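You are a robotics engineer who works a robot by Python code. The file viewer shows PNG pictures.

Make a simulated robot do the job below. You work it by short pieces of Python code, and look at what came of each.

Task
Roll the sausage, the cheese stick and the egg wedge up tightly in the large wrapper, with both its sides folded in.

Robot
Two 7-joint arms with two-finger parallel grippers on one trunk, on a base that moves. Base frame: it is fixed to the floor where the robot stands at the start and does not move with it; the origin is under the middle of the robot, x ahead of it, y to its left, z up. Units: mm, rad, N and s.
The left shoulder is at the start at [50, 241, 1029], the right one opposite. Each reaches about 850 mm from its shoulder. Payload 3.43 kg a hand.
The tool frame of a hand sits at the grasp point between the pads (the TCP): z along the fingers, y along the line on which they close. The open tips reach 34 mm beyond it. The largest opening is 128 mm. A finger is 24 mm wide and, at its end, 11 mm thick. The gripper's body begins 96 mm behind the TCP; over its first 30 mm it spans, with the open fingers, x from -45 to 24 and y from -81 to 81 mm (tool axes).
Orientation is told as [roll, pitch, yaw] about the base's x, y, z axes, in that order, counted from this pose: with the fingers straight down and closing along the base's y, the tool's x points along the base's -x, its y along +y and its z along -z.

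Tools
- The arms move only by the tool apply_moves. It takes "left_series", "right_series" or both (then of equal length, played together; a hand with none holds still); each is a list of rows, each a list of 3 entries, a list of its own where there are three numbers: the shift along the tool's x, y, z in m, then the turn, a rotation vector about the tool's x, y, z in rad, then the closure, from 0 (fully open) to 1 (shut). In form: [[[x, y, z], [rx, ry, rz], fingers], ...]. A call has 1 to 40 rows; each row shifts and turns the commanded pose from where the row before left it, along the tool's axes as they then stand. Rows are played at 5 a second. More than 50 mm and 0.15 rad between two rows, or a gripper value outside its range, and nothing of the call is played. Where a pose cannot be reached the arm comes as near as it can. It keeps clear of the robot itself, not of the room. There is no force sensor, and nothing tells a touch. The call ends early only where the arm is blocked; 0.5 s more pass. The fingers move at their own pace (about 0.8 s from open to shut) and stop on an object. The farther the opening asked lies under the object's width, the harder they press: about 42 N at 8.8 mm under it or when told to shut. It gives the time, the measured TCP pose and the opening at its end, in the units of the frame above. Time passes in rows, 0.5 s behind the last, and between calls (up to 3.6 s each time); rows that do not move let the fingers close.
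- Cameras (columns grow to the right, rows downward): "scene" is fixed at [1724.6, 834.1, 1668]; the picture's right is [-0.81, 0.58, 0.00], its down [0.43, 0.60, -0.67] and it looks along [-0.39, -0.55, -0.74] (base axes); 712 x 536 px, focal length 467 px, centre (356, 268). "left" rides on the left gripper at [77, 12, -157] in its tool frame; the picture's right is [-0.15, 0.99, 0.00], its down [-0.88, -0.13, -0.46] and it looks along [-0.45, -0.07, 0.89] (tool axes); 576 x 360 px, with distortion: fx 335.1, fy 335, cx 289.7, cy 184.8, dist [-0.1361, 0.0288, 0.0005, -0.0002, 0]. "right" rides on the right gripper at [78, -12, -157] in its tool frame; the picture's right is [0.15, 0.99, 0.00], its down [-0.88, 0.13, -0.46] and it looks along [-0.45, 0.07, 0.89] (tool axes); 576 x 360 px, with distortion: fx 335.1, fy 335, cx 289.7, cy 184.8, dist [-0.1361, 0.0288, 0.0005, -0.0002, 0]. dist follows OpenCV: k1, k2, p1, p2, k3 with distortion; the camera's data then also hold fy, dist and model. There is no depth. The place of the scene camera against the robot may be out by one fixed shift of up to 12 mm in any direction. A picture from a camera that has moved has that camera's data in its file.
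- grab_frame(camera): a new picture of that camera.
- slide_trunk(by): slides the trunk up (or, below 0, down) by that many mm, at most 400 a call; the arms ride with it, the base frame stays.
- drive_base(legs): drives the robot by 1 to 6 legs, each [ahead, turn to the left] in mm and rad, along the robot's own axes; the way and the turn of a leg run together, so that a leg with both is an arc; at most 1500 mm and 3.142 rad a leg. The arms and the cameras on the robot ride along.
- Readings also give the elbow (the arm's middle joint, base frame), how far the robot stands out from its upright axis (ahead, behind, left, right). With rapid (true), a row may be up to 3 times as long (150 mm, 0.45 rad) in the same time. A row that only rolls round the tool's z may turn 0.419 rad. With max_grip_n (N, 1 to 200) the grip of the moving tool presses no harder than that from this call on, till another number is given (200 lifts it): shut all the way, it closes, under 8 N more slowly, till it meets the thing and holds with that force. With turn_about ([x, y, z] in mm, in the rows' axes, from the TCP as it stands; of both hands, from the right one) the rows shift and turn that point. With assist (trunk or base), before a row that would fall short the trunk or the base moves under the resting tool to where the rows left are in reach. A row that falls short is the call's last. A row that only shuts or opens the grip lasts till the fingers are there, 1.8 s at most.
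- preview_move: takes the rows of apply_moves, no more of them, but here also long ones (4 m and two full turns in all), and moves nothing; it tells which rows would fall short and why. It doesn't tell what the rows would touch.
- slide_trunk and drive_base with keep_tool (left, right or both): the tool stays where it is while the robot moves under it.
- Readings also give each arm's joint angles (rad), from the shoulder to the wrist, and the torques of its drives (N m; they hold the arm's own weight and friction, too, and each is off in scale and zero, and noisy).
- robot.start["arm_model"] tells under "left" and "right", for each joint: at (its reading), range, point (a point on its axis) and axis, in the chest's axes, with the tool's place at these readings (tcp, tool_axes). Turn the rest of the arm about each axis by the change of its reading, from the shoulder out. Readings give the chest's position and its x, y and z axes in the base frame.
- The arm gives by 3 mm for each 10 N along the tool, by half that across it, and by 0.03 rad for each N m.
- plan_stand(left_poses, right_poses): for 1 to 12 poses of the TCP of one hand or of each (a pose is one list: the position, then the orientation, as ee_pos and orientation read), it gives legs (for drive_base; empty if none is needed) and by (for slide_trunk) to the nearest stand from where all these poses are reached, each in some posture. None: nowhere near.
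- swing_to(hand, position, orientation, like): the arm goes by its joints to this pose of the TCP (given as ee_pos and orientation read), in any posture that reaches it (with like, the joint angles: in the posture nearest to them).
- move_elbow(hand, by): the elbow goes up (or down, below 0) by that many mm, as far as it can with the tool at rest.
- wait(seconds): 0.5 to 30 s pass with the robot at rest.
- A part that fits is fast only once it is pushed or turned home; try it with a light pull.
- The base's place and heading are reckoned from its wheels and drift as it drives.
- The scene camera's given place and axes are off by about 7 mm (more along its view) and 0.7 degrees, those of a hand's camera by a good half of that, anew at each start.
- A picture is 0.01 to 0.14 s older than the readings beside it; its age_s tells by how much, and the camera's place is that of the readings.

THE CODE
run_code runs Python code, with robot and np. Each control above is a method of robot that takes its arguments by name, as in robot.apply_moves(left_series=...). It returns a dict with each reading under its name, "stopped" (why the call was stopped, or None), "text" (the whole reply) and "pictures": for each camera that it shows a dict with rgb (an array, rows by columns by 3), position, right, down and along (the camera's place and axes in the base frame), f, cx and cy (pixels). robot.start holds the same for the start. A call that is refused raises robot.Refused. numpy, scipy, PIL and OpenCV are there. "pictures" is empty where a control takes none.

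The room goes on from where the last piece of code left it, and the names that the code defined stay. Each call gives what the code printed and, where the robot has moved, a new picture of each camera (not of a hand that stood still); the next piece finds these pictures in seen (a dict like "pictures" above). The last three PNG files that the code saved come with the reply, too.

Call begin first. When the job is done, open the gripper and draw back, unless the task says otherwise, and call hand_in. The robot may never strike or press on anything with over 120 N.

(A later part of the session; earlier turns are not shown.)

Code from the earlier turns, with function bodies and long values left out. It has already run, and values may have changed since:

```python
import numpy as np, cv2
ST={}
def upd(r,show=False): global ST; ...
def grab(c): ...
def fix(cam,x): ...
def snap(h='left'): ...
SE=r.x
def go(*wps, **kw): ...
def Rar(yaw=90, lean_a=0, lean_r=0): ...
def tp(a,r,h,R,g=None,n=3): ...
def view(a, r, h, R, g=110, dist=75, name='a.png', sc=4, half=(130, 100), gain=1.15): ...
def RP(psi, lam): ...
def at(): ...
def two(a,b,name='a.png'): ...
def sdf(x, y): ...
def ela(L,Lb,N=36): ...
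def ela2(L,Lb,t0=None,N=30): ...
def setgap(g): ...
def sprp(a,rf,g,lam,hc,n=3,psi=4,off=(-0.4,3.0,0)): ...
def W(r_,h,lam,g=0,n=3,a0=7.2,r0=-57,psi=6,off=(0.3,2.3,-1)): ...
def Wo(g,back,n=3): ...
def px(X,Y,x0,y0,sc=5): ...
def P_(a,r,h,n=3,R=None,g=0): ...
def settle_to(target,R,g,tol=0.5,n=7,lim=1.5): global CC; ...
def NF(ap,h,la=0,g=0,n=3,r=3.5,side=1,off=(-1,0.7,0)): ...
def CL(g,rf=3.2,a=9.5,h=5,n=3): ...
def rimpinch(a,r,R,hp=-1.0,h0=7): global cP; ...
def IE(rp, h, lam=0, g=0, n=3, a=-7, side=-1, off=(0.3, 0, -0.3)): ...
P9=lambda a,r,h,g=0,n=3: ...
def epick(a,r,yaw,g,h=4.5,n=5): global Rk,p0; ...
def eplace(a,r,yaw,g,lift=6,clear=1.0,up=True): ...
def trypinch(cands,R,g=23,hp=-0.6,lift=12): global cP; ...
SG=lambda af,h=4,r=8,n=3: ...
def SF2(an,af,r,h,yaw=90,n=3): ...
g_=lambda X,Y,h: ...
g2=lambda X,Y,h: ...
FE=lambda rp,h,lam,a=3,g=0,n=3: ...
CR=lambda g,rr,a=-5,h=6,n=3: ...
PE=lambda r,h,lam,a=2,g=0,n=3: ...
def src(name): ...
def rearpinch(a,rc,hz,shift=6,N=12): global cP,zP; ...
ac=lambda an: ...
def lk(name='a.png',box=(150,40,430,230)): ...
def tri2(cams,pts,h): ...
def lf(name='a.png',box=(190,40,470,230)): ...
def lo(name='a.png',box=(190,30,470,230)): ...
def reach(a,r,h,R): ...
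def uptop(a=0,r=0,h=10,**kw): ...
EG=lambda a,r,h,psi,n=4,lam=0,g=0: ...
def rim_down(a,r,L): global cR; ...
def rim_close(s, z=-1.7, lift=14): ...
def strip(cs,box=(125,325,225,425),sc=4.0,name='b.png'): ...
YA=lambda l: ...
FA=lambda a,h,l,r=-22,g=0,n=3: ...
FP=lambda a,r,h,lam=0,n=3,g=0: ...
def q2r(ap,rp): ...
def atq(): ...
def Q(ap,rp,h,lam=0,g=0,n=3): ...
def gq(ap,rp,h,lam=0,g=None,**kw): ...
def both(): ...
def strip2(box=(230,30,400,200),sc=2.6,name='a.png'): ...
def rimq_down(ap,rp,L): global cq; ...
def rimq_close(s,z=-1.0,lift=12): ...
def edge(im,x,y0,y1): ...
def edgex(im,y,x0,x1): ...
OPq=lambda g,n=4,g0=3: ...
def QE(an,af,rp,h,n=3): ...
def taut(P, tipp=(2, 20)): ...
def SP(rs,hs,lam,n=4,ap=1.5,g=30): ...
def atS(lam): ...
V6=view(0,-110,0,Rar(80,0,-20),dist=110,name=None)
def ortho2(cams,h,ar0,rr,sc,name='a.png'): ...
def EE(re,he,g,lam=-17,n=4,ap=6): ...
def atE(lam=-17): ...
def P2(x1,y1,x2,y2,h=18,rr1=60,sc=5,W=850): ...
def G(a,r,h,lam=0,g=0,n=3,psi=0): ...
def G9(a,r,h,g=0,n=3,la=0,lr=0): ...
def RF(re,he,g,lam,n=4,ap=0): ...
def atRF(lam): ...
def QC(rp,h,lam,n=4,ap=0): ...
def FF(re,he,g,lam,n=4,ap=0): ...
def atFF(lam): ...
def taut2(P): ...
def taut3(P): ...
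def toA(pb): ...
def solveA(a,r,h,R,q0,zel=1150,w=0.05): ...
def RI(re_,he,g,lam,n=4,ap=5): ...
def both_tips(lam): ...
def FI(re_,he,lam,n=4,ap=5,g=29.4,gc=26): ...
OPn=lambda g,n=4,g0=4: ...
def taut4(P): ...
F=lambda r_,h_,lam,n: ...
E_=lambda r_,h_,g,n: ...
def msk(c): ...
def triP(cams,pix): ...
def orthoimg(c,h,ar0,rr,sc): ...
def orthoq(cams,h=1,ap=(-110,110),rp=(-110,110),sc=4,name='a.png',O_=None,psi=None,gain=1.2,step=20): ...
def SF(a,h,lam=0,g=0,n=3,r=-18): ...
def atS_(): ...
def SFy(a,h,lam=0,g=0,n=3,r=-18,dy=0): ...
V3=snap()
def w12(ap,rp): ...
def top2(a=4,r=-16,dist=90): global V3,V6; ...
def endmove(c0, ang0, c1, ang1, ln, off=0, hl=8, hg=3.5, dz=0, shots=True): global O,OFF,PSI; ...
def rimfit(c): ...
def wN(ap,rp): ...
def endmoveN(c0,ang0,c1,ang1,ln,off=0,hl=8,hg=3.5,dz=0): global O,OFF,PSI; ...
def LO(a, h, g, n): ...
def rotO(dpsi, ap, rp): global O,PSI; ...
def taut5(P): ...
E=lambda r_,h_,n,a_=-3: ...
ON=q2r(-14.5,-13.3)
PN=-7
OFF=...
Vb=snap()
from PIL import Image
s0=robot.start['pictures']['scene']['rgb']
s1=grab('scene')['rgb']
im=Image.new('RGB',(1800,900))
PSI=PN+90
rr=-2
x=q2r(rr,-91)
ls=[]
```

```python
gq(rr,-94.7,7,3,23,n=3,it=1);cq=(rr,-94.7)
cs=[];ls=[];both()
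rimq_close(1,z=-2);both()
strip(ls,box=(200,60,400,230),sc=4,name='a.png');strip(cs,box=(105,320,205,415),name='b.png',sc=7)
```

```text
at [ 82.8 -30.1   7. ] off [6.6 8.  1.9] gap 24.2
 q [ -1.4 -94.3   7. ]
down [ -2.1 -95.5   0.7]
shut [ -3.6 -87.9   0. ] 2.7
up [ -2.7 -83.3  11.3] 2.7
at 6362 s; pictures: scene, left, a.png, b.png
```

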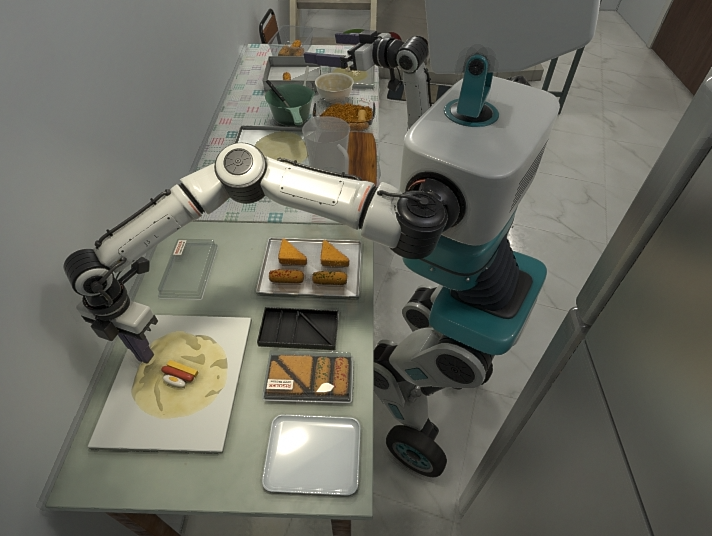

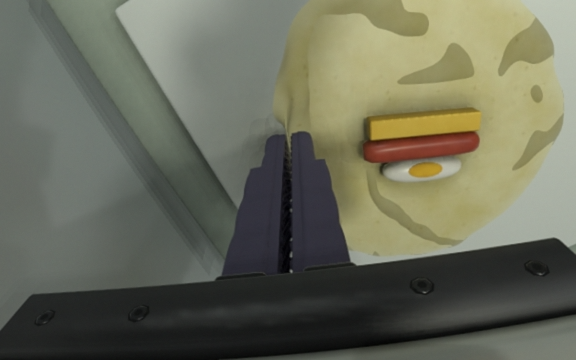

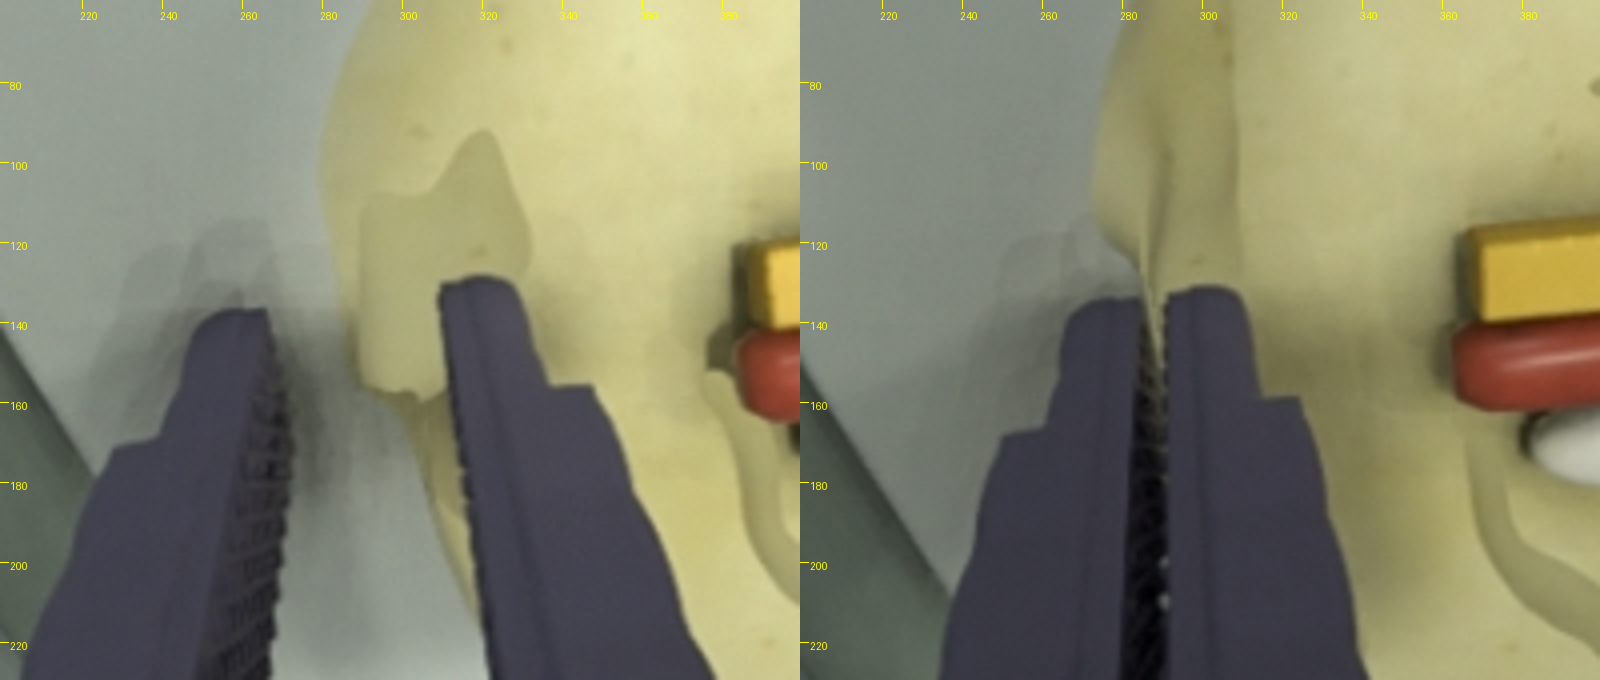

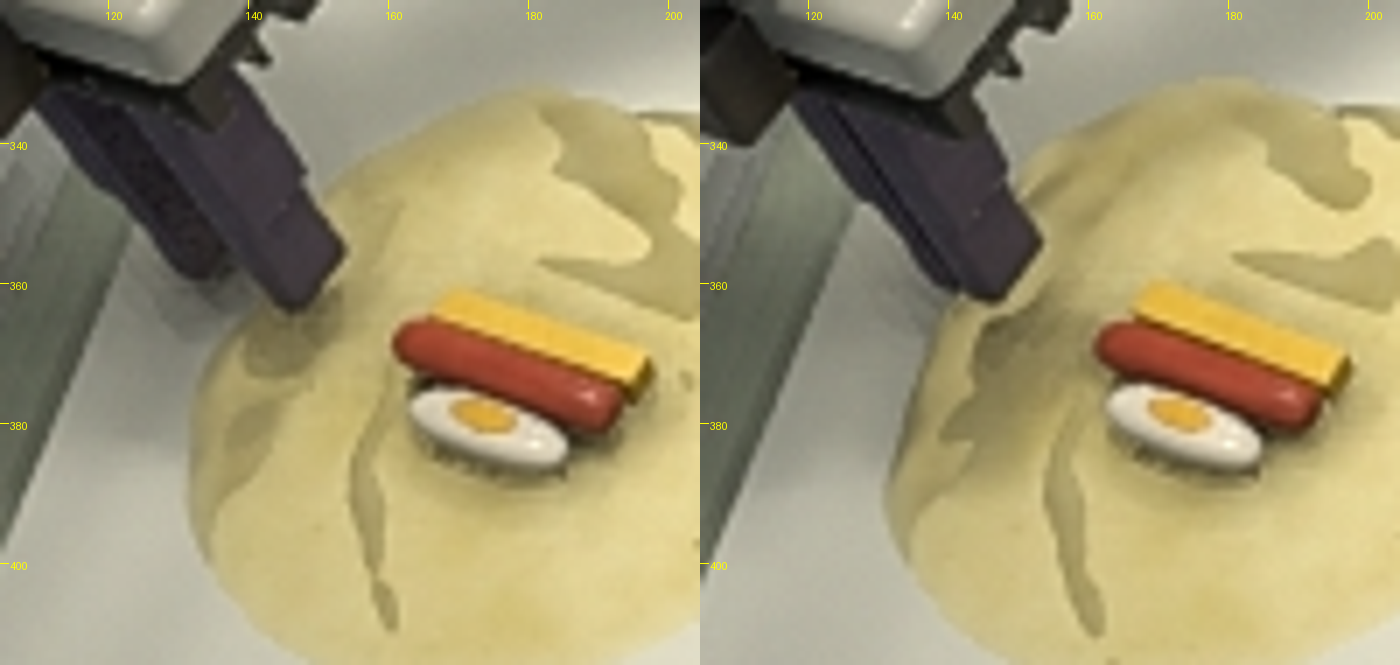

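```python
cs=[];ls=[]
go(SFy(79,21,-2,0,3,rr),SFy(71,32,-7,0,3,rr),SFy(60,40.5,-13,0,3,rr+0.5,-1),SFy(47,44,-19,0,3,rr+1,-2),quiet=True,max_grip_n=15);p=atS_();print(np.round(p,1));both()
OFF=OFF+0.6*np.r_[q2r(p[1],-p[0])-q2r(rr+1,-47),p[2]-44]
go(SFy(35,43,-25,0,3,rr+2,-3),SFy(25,39.5,-30,0,3,rr+2.5,-4),quiet=True);p=atS_();print(np.round(p,1));both()
OFF=OFF+0.6*np.r_[q2r(p[1],-p[0])-q2r(rr+2.5,-25),p[2]-39.5]
go(SFy(16.5,34,-34,0,4,rr+3,-5),quiet=True);print(np.round(atS_(),1));both();print(ST['left_elbow'])
strip(ls,box=(190,30,410,250),sc=2.7,name='a.png');strip(cs,box=(120,320,230,425),name='b.png',sc=5.2)
```

```text
[47.5 -1.3 45.   2.5]
[24.8 -0.4 38.8  2.5]
[18.2  2.2 32.6  2.5]
[1492.8, 217.9, 1250.6]
at 6368 s; pictures: scene, left, a.png, b.png
```

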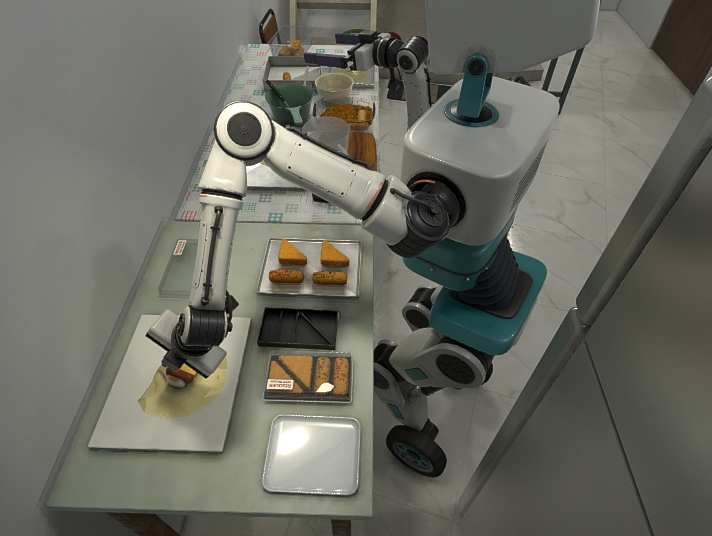

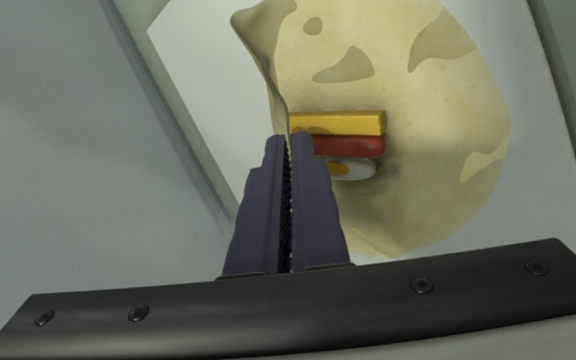

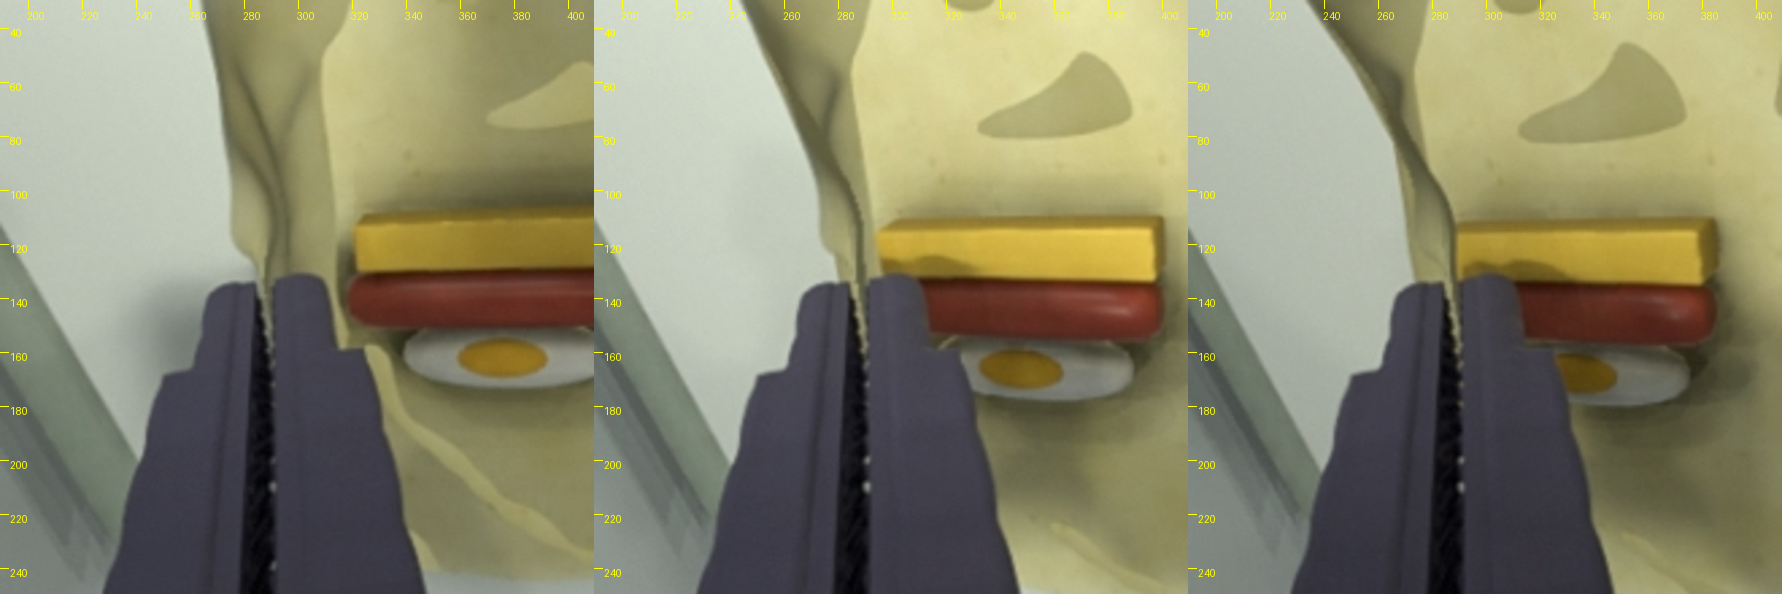

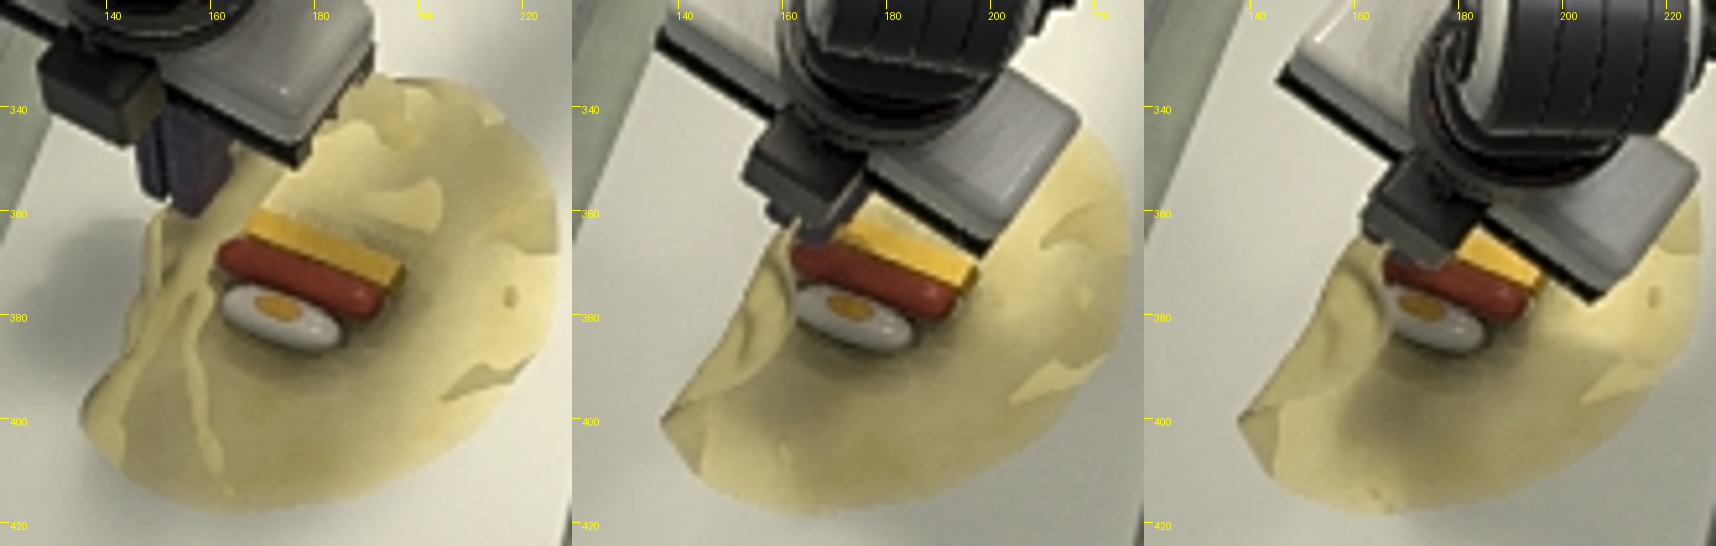

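```python
c0=cs[-1];l0=ls[-1];cs=[];ls=[]
p=atS_();OFF=OFF+0.6*np.r_[q2r(p[1],-p[0])-q2r(rr+3,-16.5),p[2]-34]
go(SFy(10.5,29,-36,0,4,rr+3,-5),quiet=True);print(np.round(atS_(),1));both()
go(SFy(6,25.5,-36,0,4,rr+3,-5),quiet=True);print(np.round(atS_(),1));both()
strip([l0]+ls,box=(170,0,410,250),sc=2.5,name='a.png');strip([c0]+cs,box=(120,320,230,425),name='b.png',sc=5.2)
orthoq([l0]+ls,h=10,ap=(-60,60),rp=(-70,70),sc=4.5,psi=PN,O_=ON,step=10,name='c.png')
```

```text
[10.3  2.2 29.5  2.5]
[ 5.2  1.2 25.9  2.5]
at 6371 s; pictures: scene, left, a.png, b.png, c.png
```

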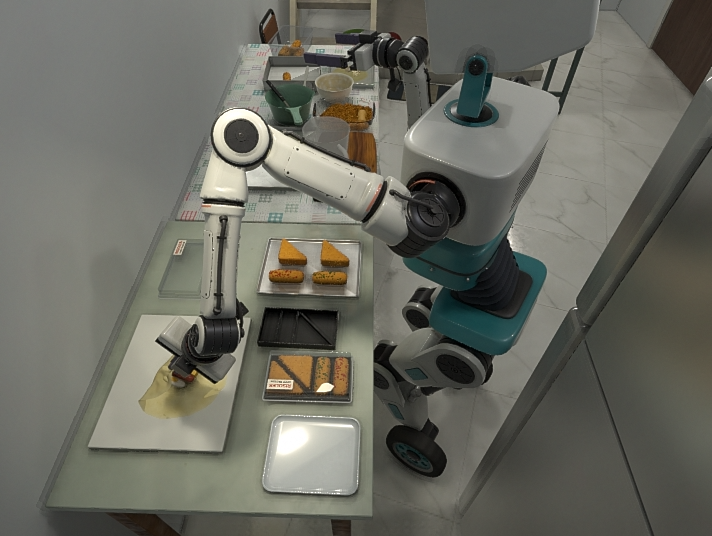

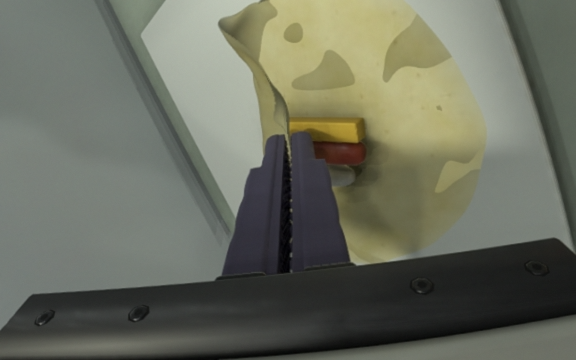

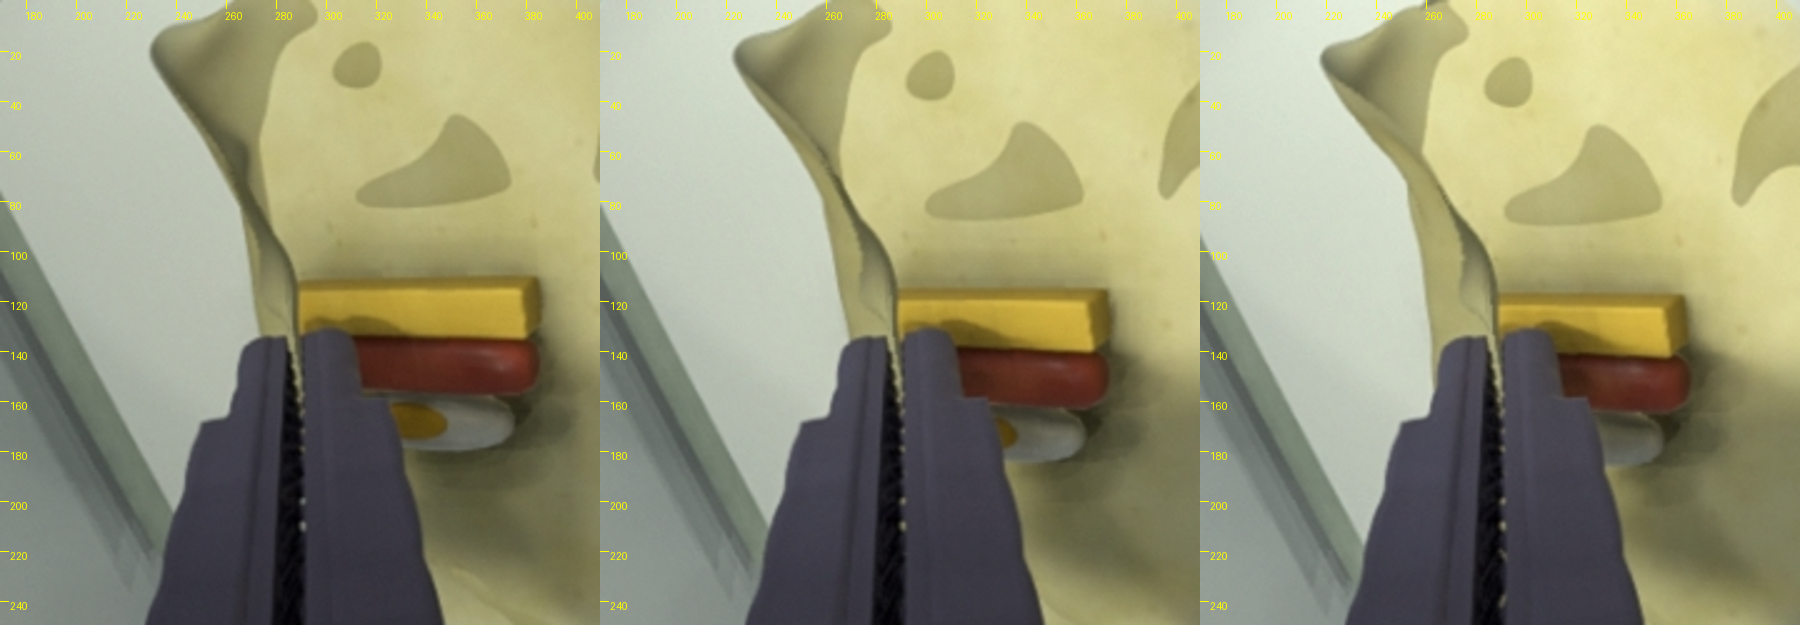

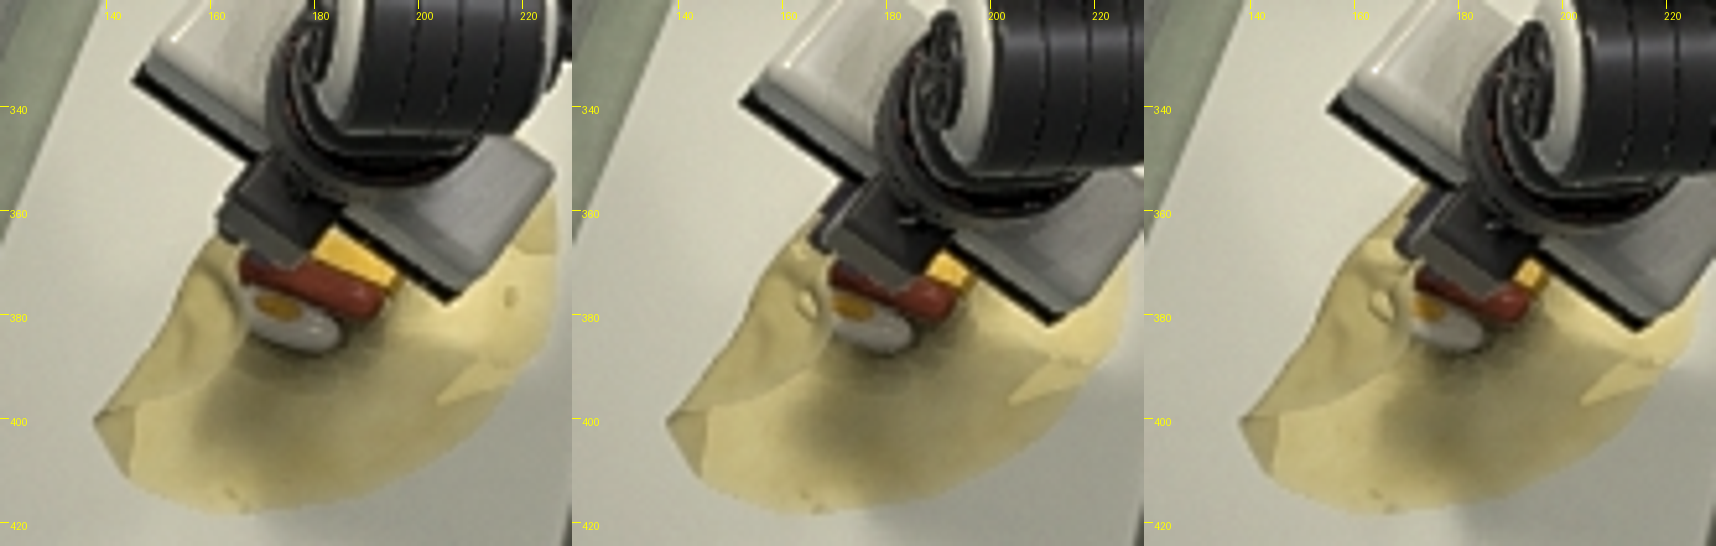

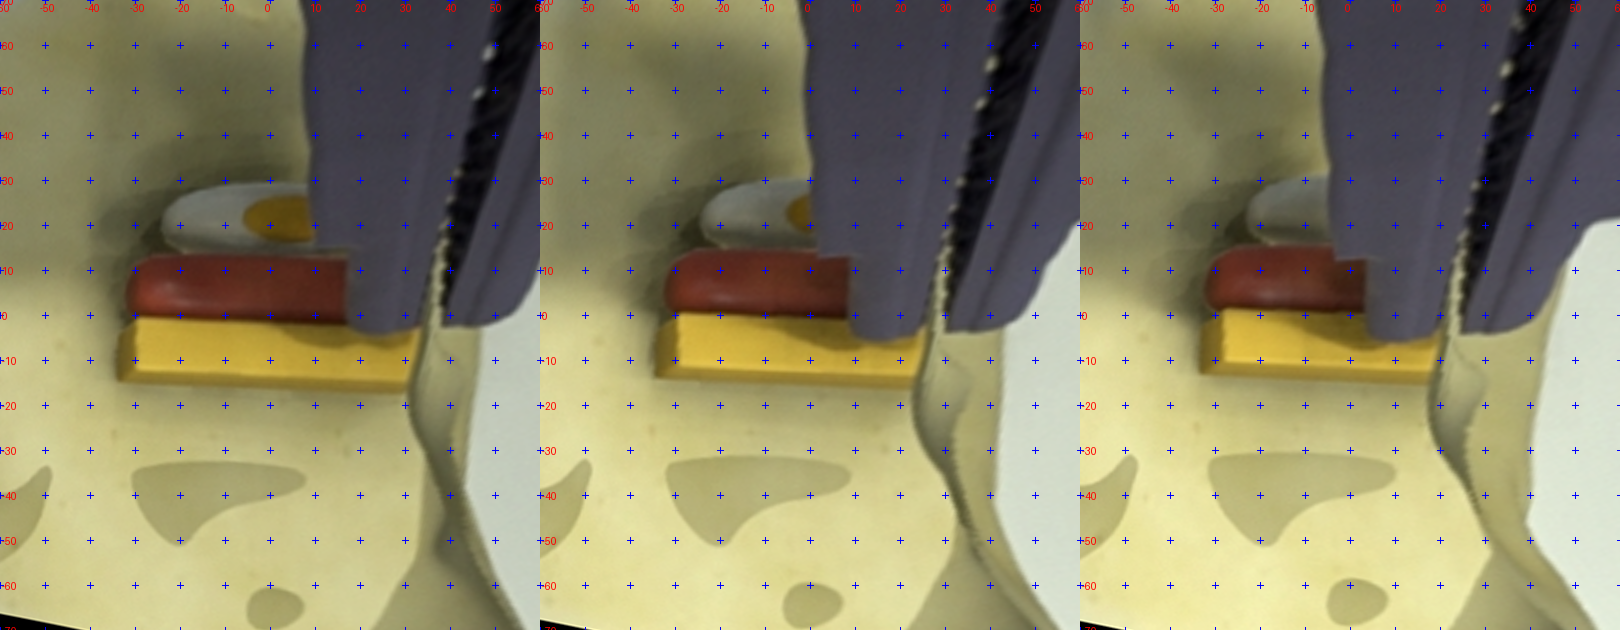

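```python
cs=[];ls=[]
L=-32;l=np.radians(L);r_=rr+3
go(SFy(2.5,25,L,0,4,r_,-5),quiet=True);p=atS_();print(np.round(p,1));both()
def LO(a,h,g,n): # lower (near-side) finger's inner tip at (a,h)
    return SFy(a+g/2*np.cos(l),h-g/2*np.sin(l),L,g,n,r_,-5)
go(LO(1.5,24.7,9,3),LO(1.5,24.7,9,3),quiet=True,max_grip_n=200);print(np.round(atS_(),1));both()
go(LO(1.5-5,24.7+2,9,3),LO(1.5-12,24.7+6,9,3),quiet=True);print(np.round(atS_(),1));both()
go(LO(1.5-20,24.7+25,9,4),quiet=True);both()
strip(ls,box=(190,0,410,250),sc=2.1,name='b.png');strip(cs,box=(120,320,230,425),name='c.png',sc=4.2)
top2(-8,-15);orthoq([V3,V6],h=10,ap=(-105,75),rp=(-105,105),sc=4.4,psi=PN,O_=ON)
```

```text
[ 2.5  1.7 25.8  2.5]
[ 5.6  1.7 27.4  8.6]
[-6.7  1.8 34.   8.6]
at 6382 s; pictures: scene, left, b.png, c.png, a.png
```

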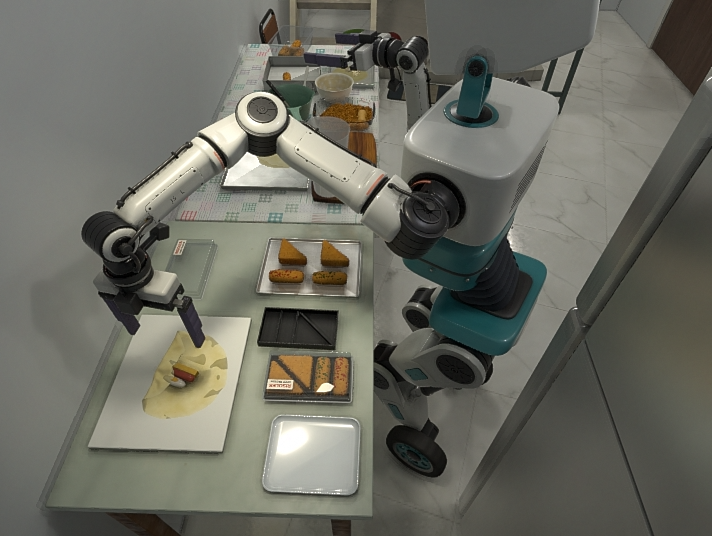

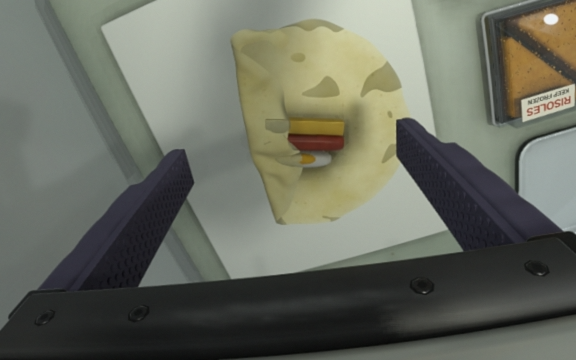

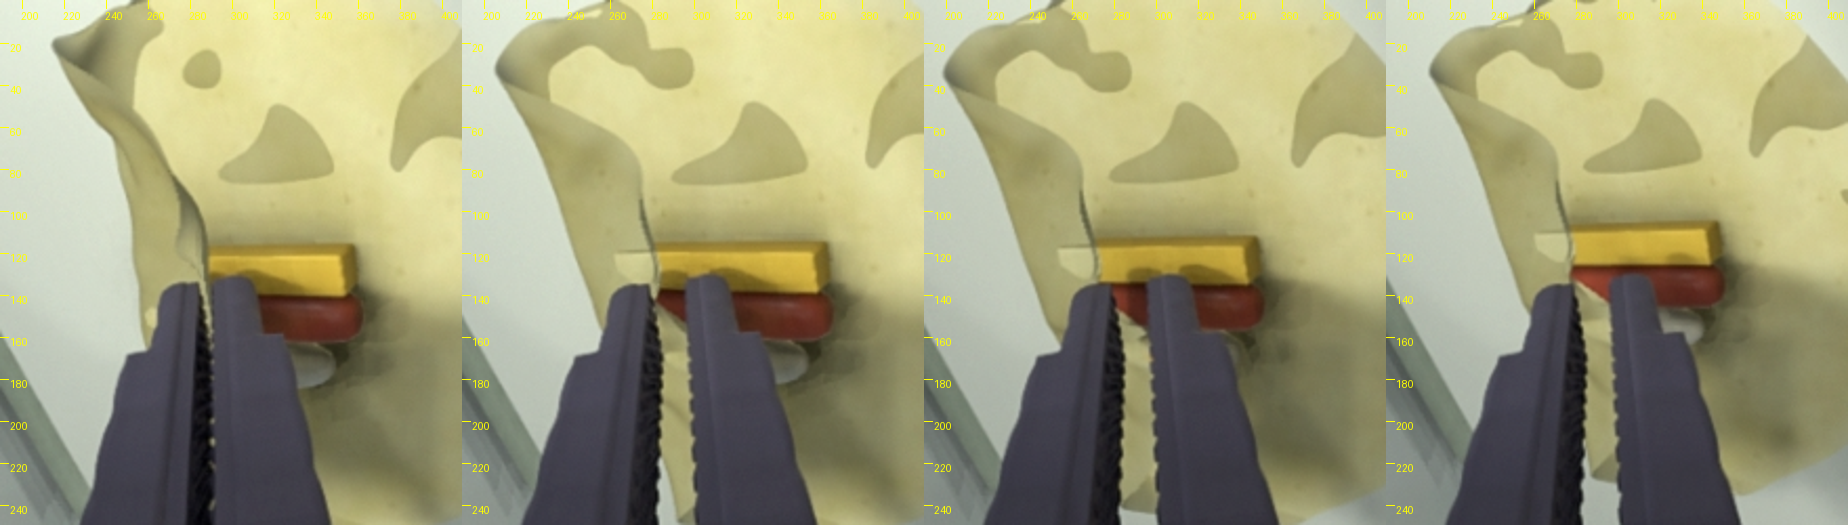

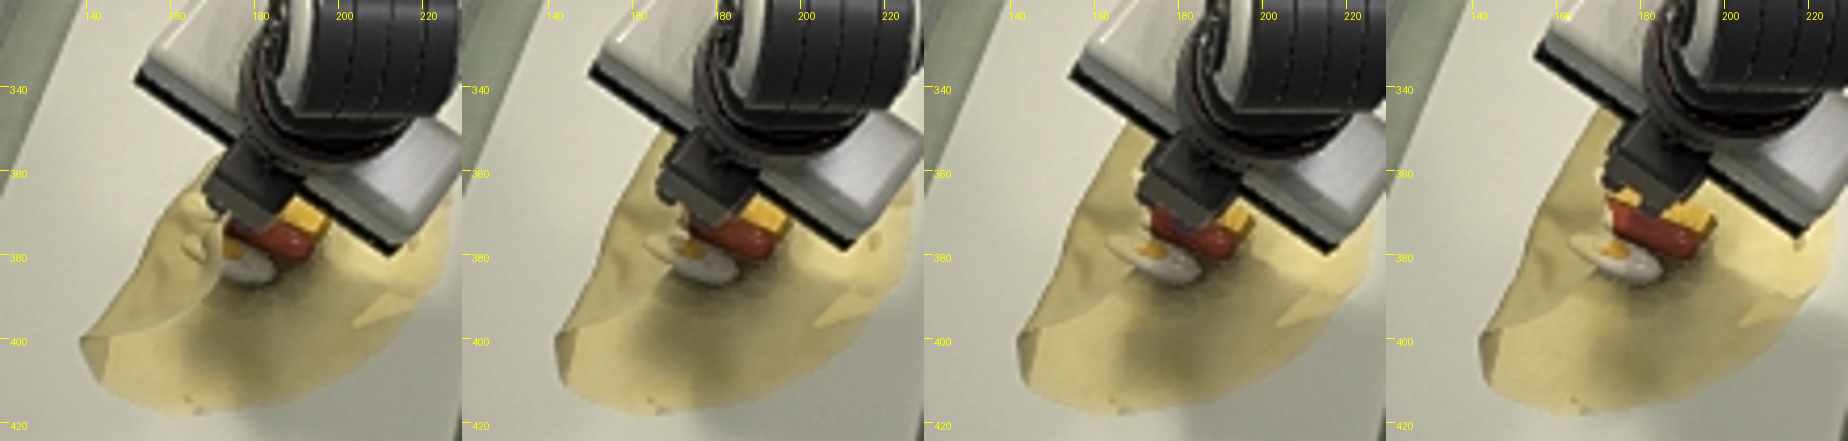

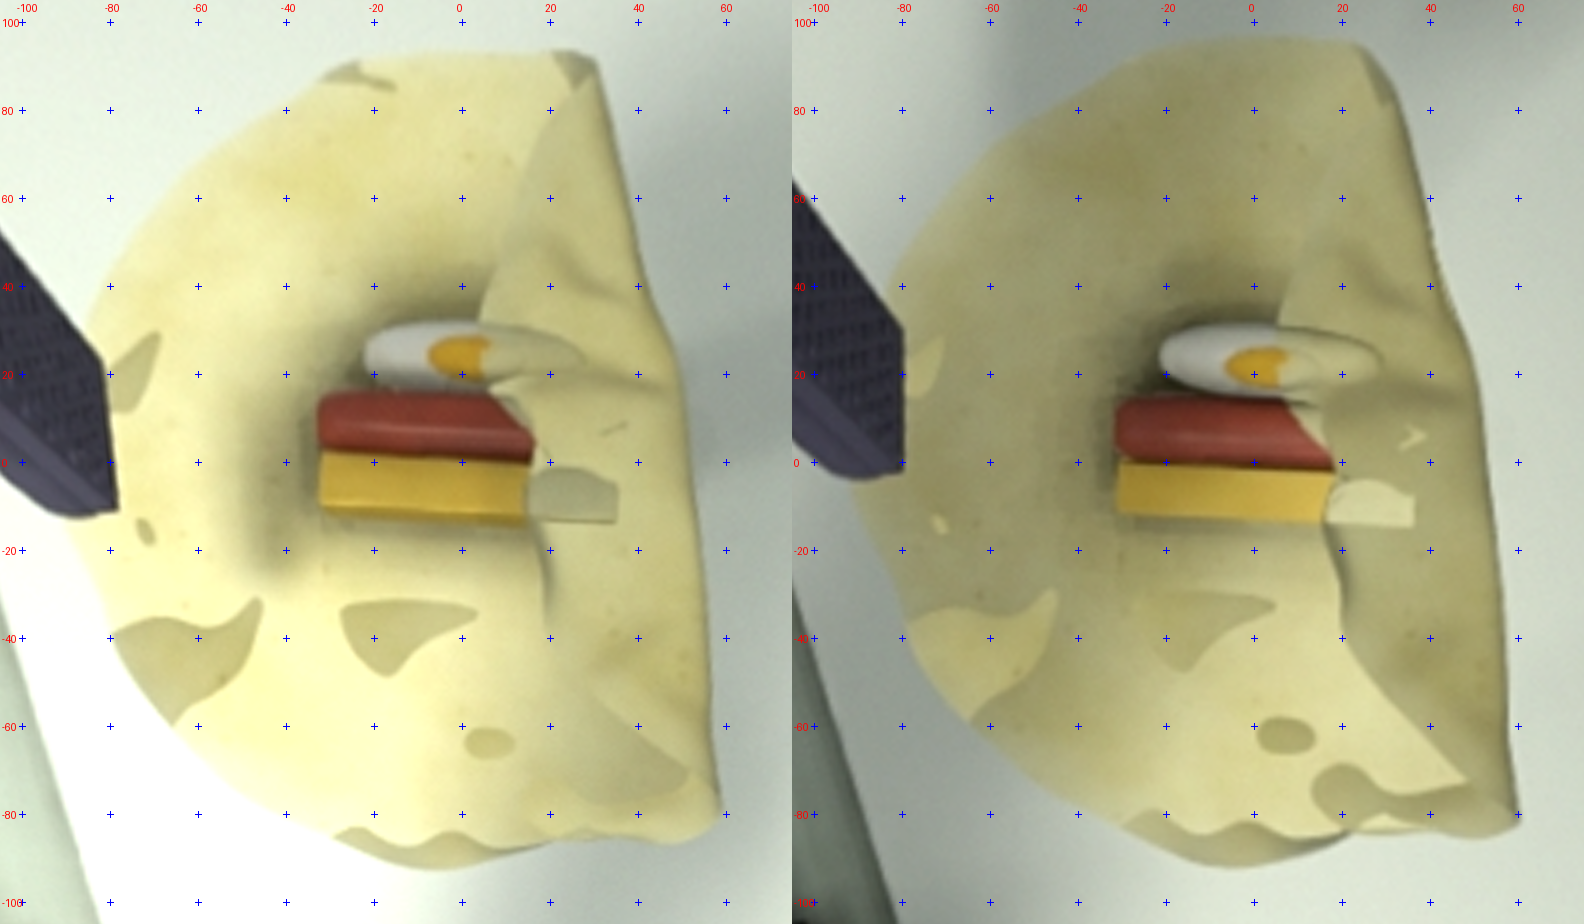

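```python
O=ON.copy();PSI=PN+90;rr=-6
orthoq([V3,V6,fix(grab('scene'),SE)],h=1.3,ap=(-110,-20),rp=(-60,60),sc=6,psi=PN,O_=ON,step=10,name='c.png')
x=q2r(rr,90)
go(tp(x[0],x[1],80,RP(PSI,-3),30,6),quiet=True,max_grip_n=200,astep=0.14);print(ST['left_elbow'])
rimq_down(rr,92,-3)
cs=[];ls=[];both()
strip(ls,box=(200,60,400,230),sc=4,name='a.png')
```

```text
[1439.8, 175.3, 1250.9]
gap set 23.5
at [-102.7  -11.5   19.4] off [7.8 8.3 2.7] gap 23.5
 q [-5.6 92.  19.4]
at [-100.9  -12.2    7.1] off [7.6 8.3 2.9] gap 23.5
 q [-6.  90.2  7.1]
at 6389 s; pictures: scene, left, c.png, a.png
```

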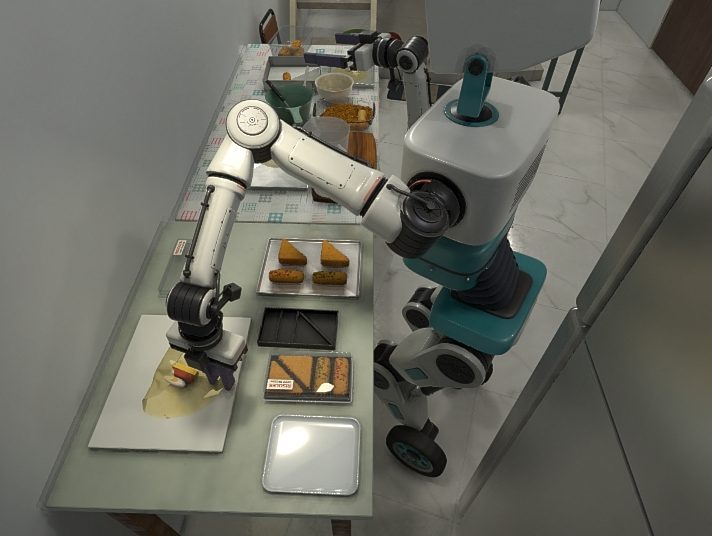

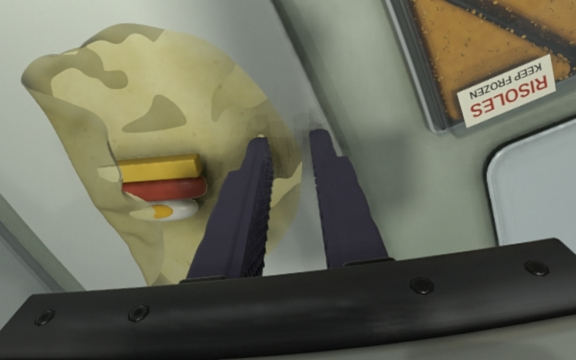

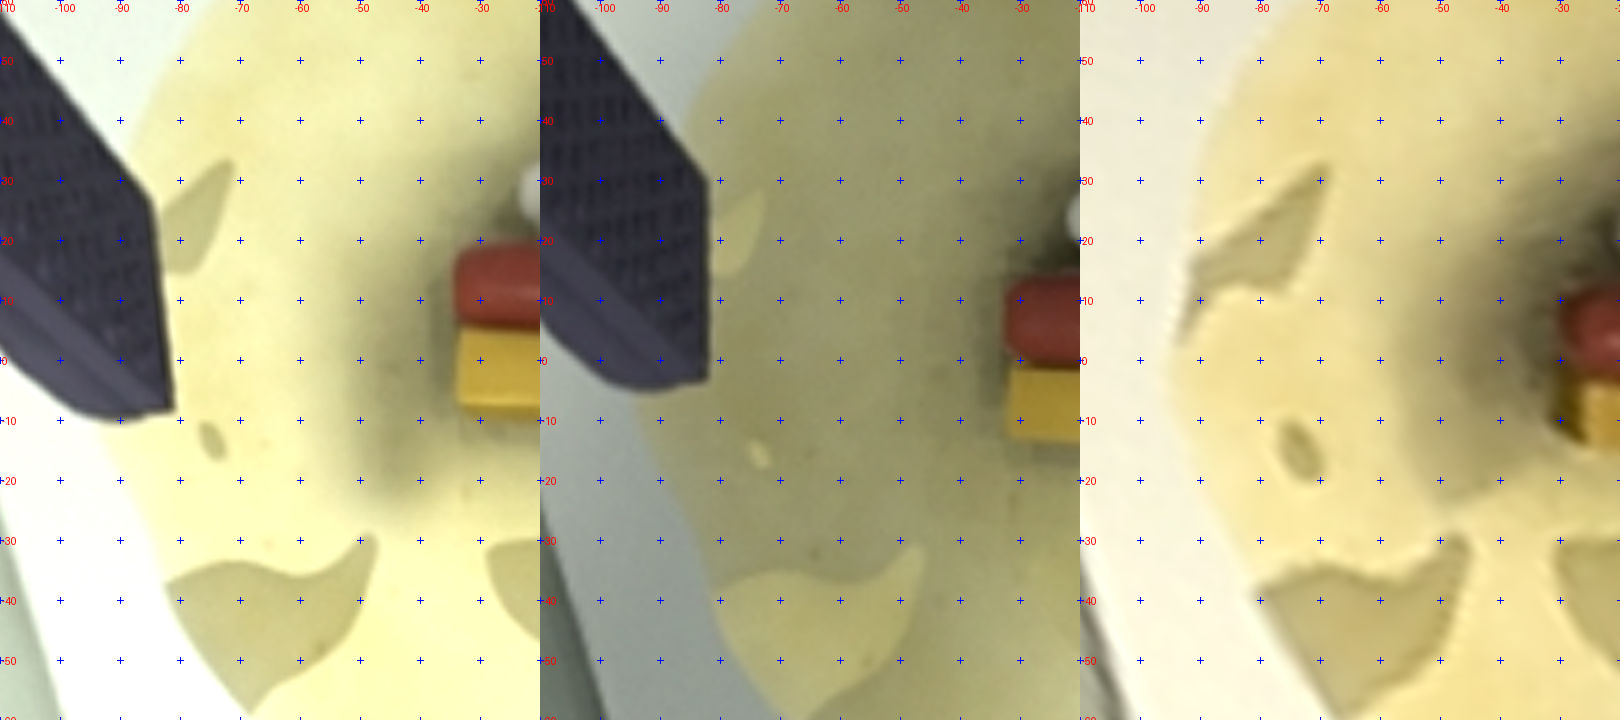

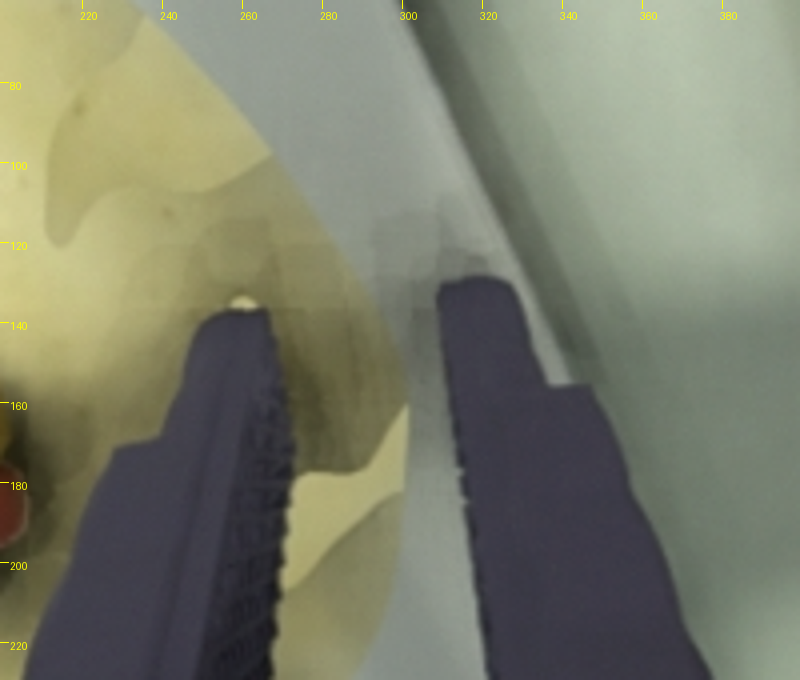

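```python
gq(rr,93.6,7,-3,23,n=3,it=2);cq=(rr,93.6)
cs=[];ls=[];both()
rimq_close(-1,z=-2);both()
strip(ls,box=(200,60,400,230),sc=4,name='a.png');strip(cs,box=(150,335,240,425),name='b.png',sc=6)
```

```text
at [-105.2  -12.2    5.4] off [7.3 9.4 1.9] gap 23.5
 q [-6.6 94.4  5.4]
down [-6.  94.6 -0.1]
shut [-4.7 86.6 -0.1] 1.8
up [-6.6 83.  12.4] 1.8
at 6404 s; pictures: scene, left, a.png, b.png
```

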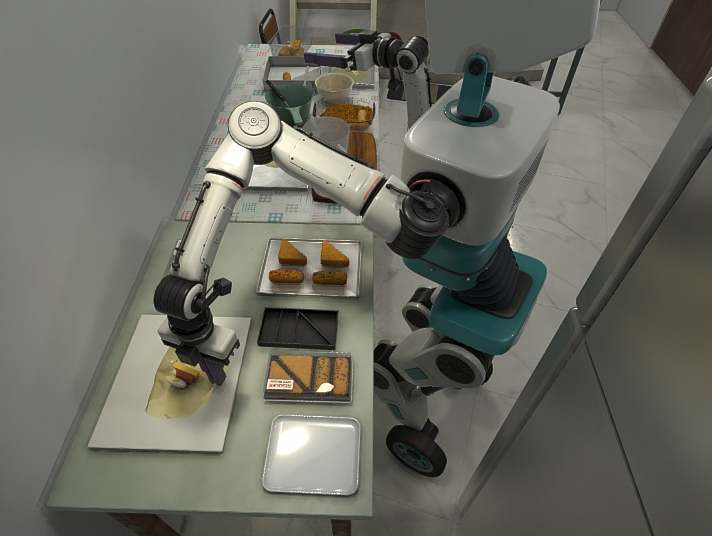

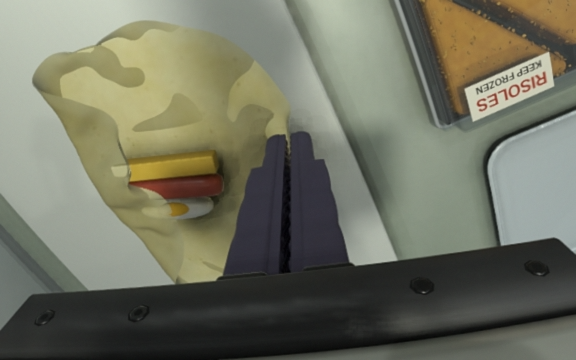

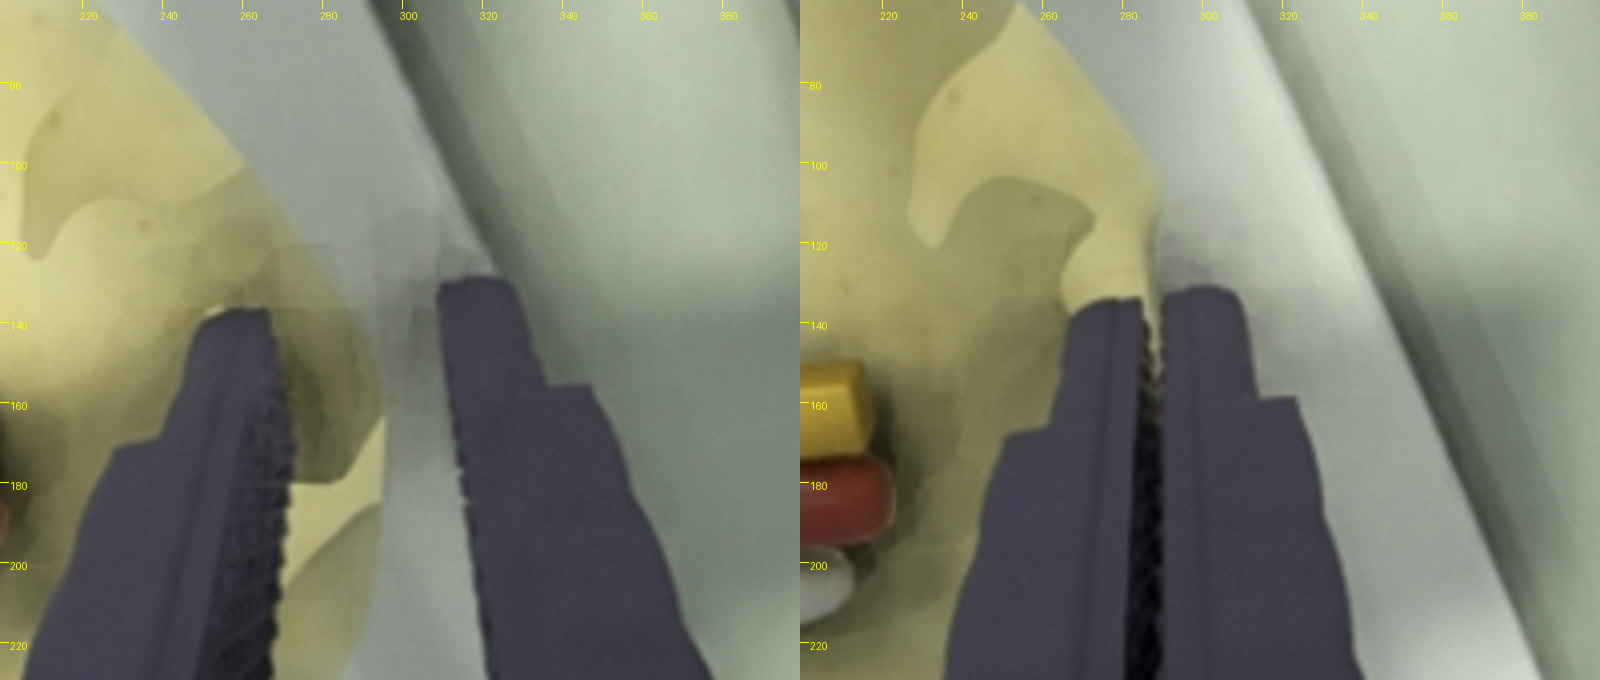

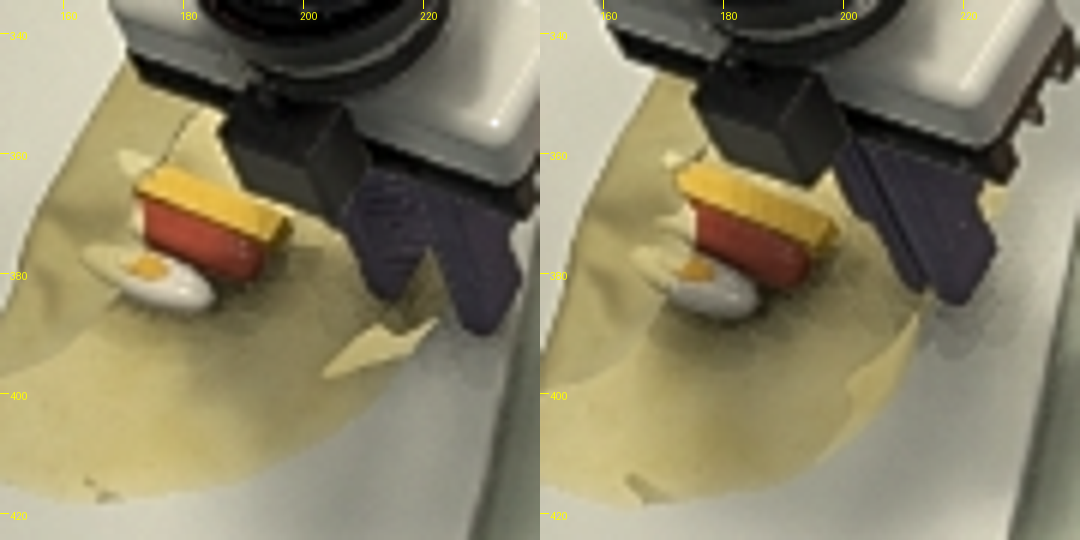

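```python
cs=[];ls=[]
go(SFy(-79,21,2,0,3,-6),SFy(-71,33,5,0,3,-6),SFy(-59.5,43,9,0,3,-5.5,1),SFy(-46,48.5,13,0,3,-4.5,2),quiet=True,max_grip_n=15);p=atS_();print(np.round(p,1));both()
OFF=OFF+0.6*np.r_[q2r(p[1],-p[0])-q2r(-4.5,46),p[2]-48.5]
go(SFy(-33,49.5,16,0,3,-3.5,3.5),SFy(-20,47,17,0,3,-2.5,5),SFy(-9,41,17,0,3,-1.5,6),quiet=True);p=atS_();print(np.round(p,1));both()
OFF=OFF+0.6*np.r_[q2r(p[1],-p[0])-q2r(-1.5,9),p[2]-41]
go(SFy(-2,33.5,17,0,3,-0.5,7),quiet=True);print(np.round(atS_(),1));both();print(ST['left_elbow'])
strip(ls,box=(170,0,410,250),sc=2.5,name='a.png');strip(cs,box=(120,320,230,425),name='b.png',sc=5.2)
```

```text
[-47.   -3.6  49.9   1.8]
[-7.2 -3.  40.3  1.8]
[-3.6 -1.  30.8  1.8]
[1491.7, 172.0, 1150.1]
at 6410 s; pictures: scene, left, a.png, b.png
```

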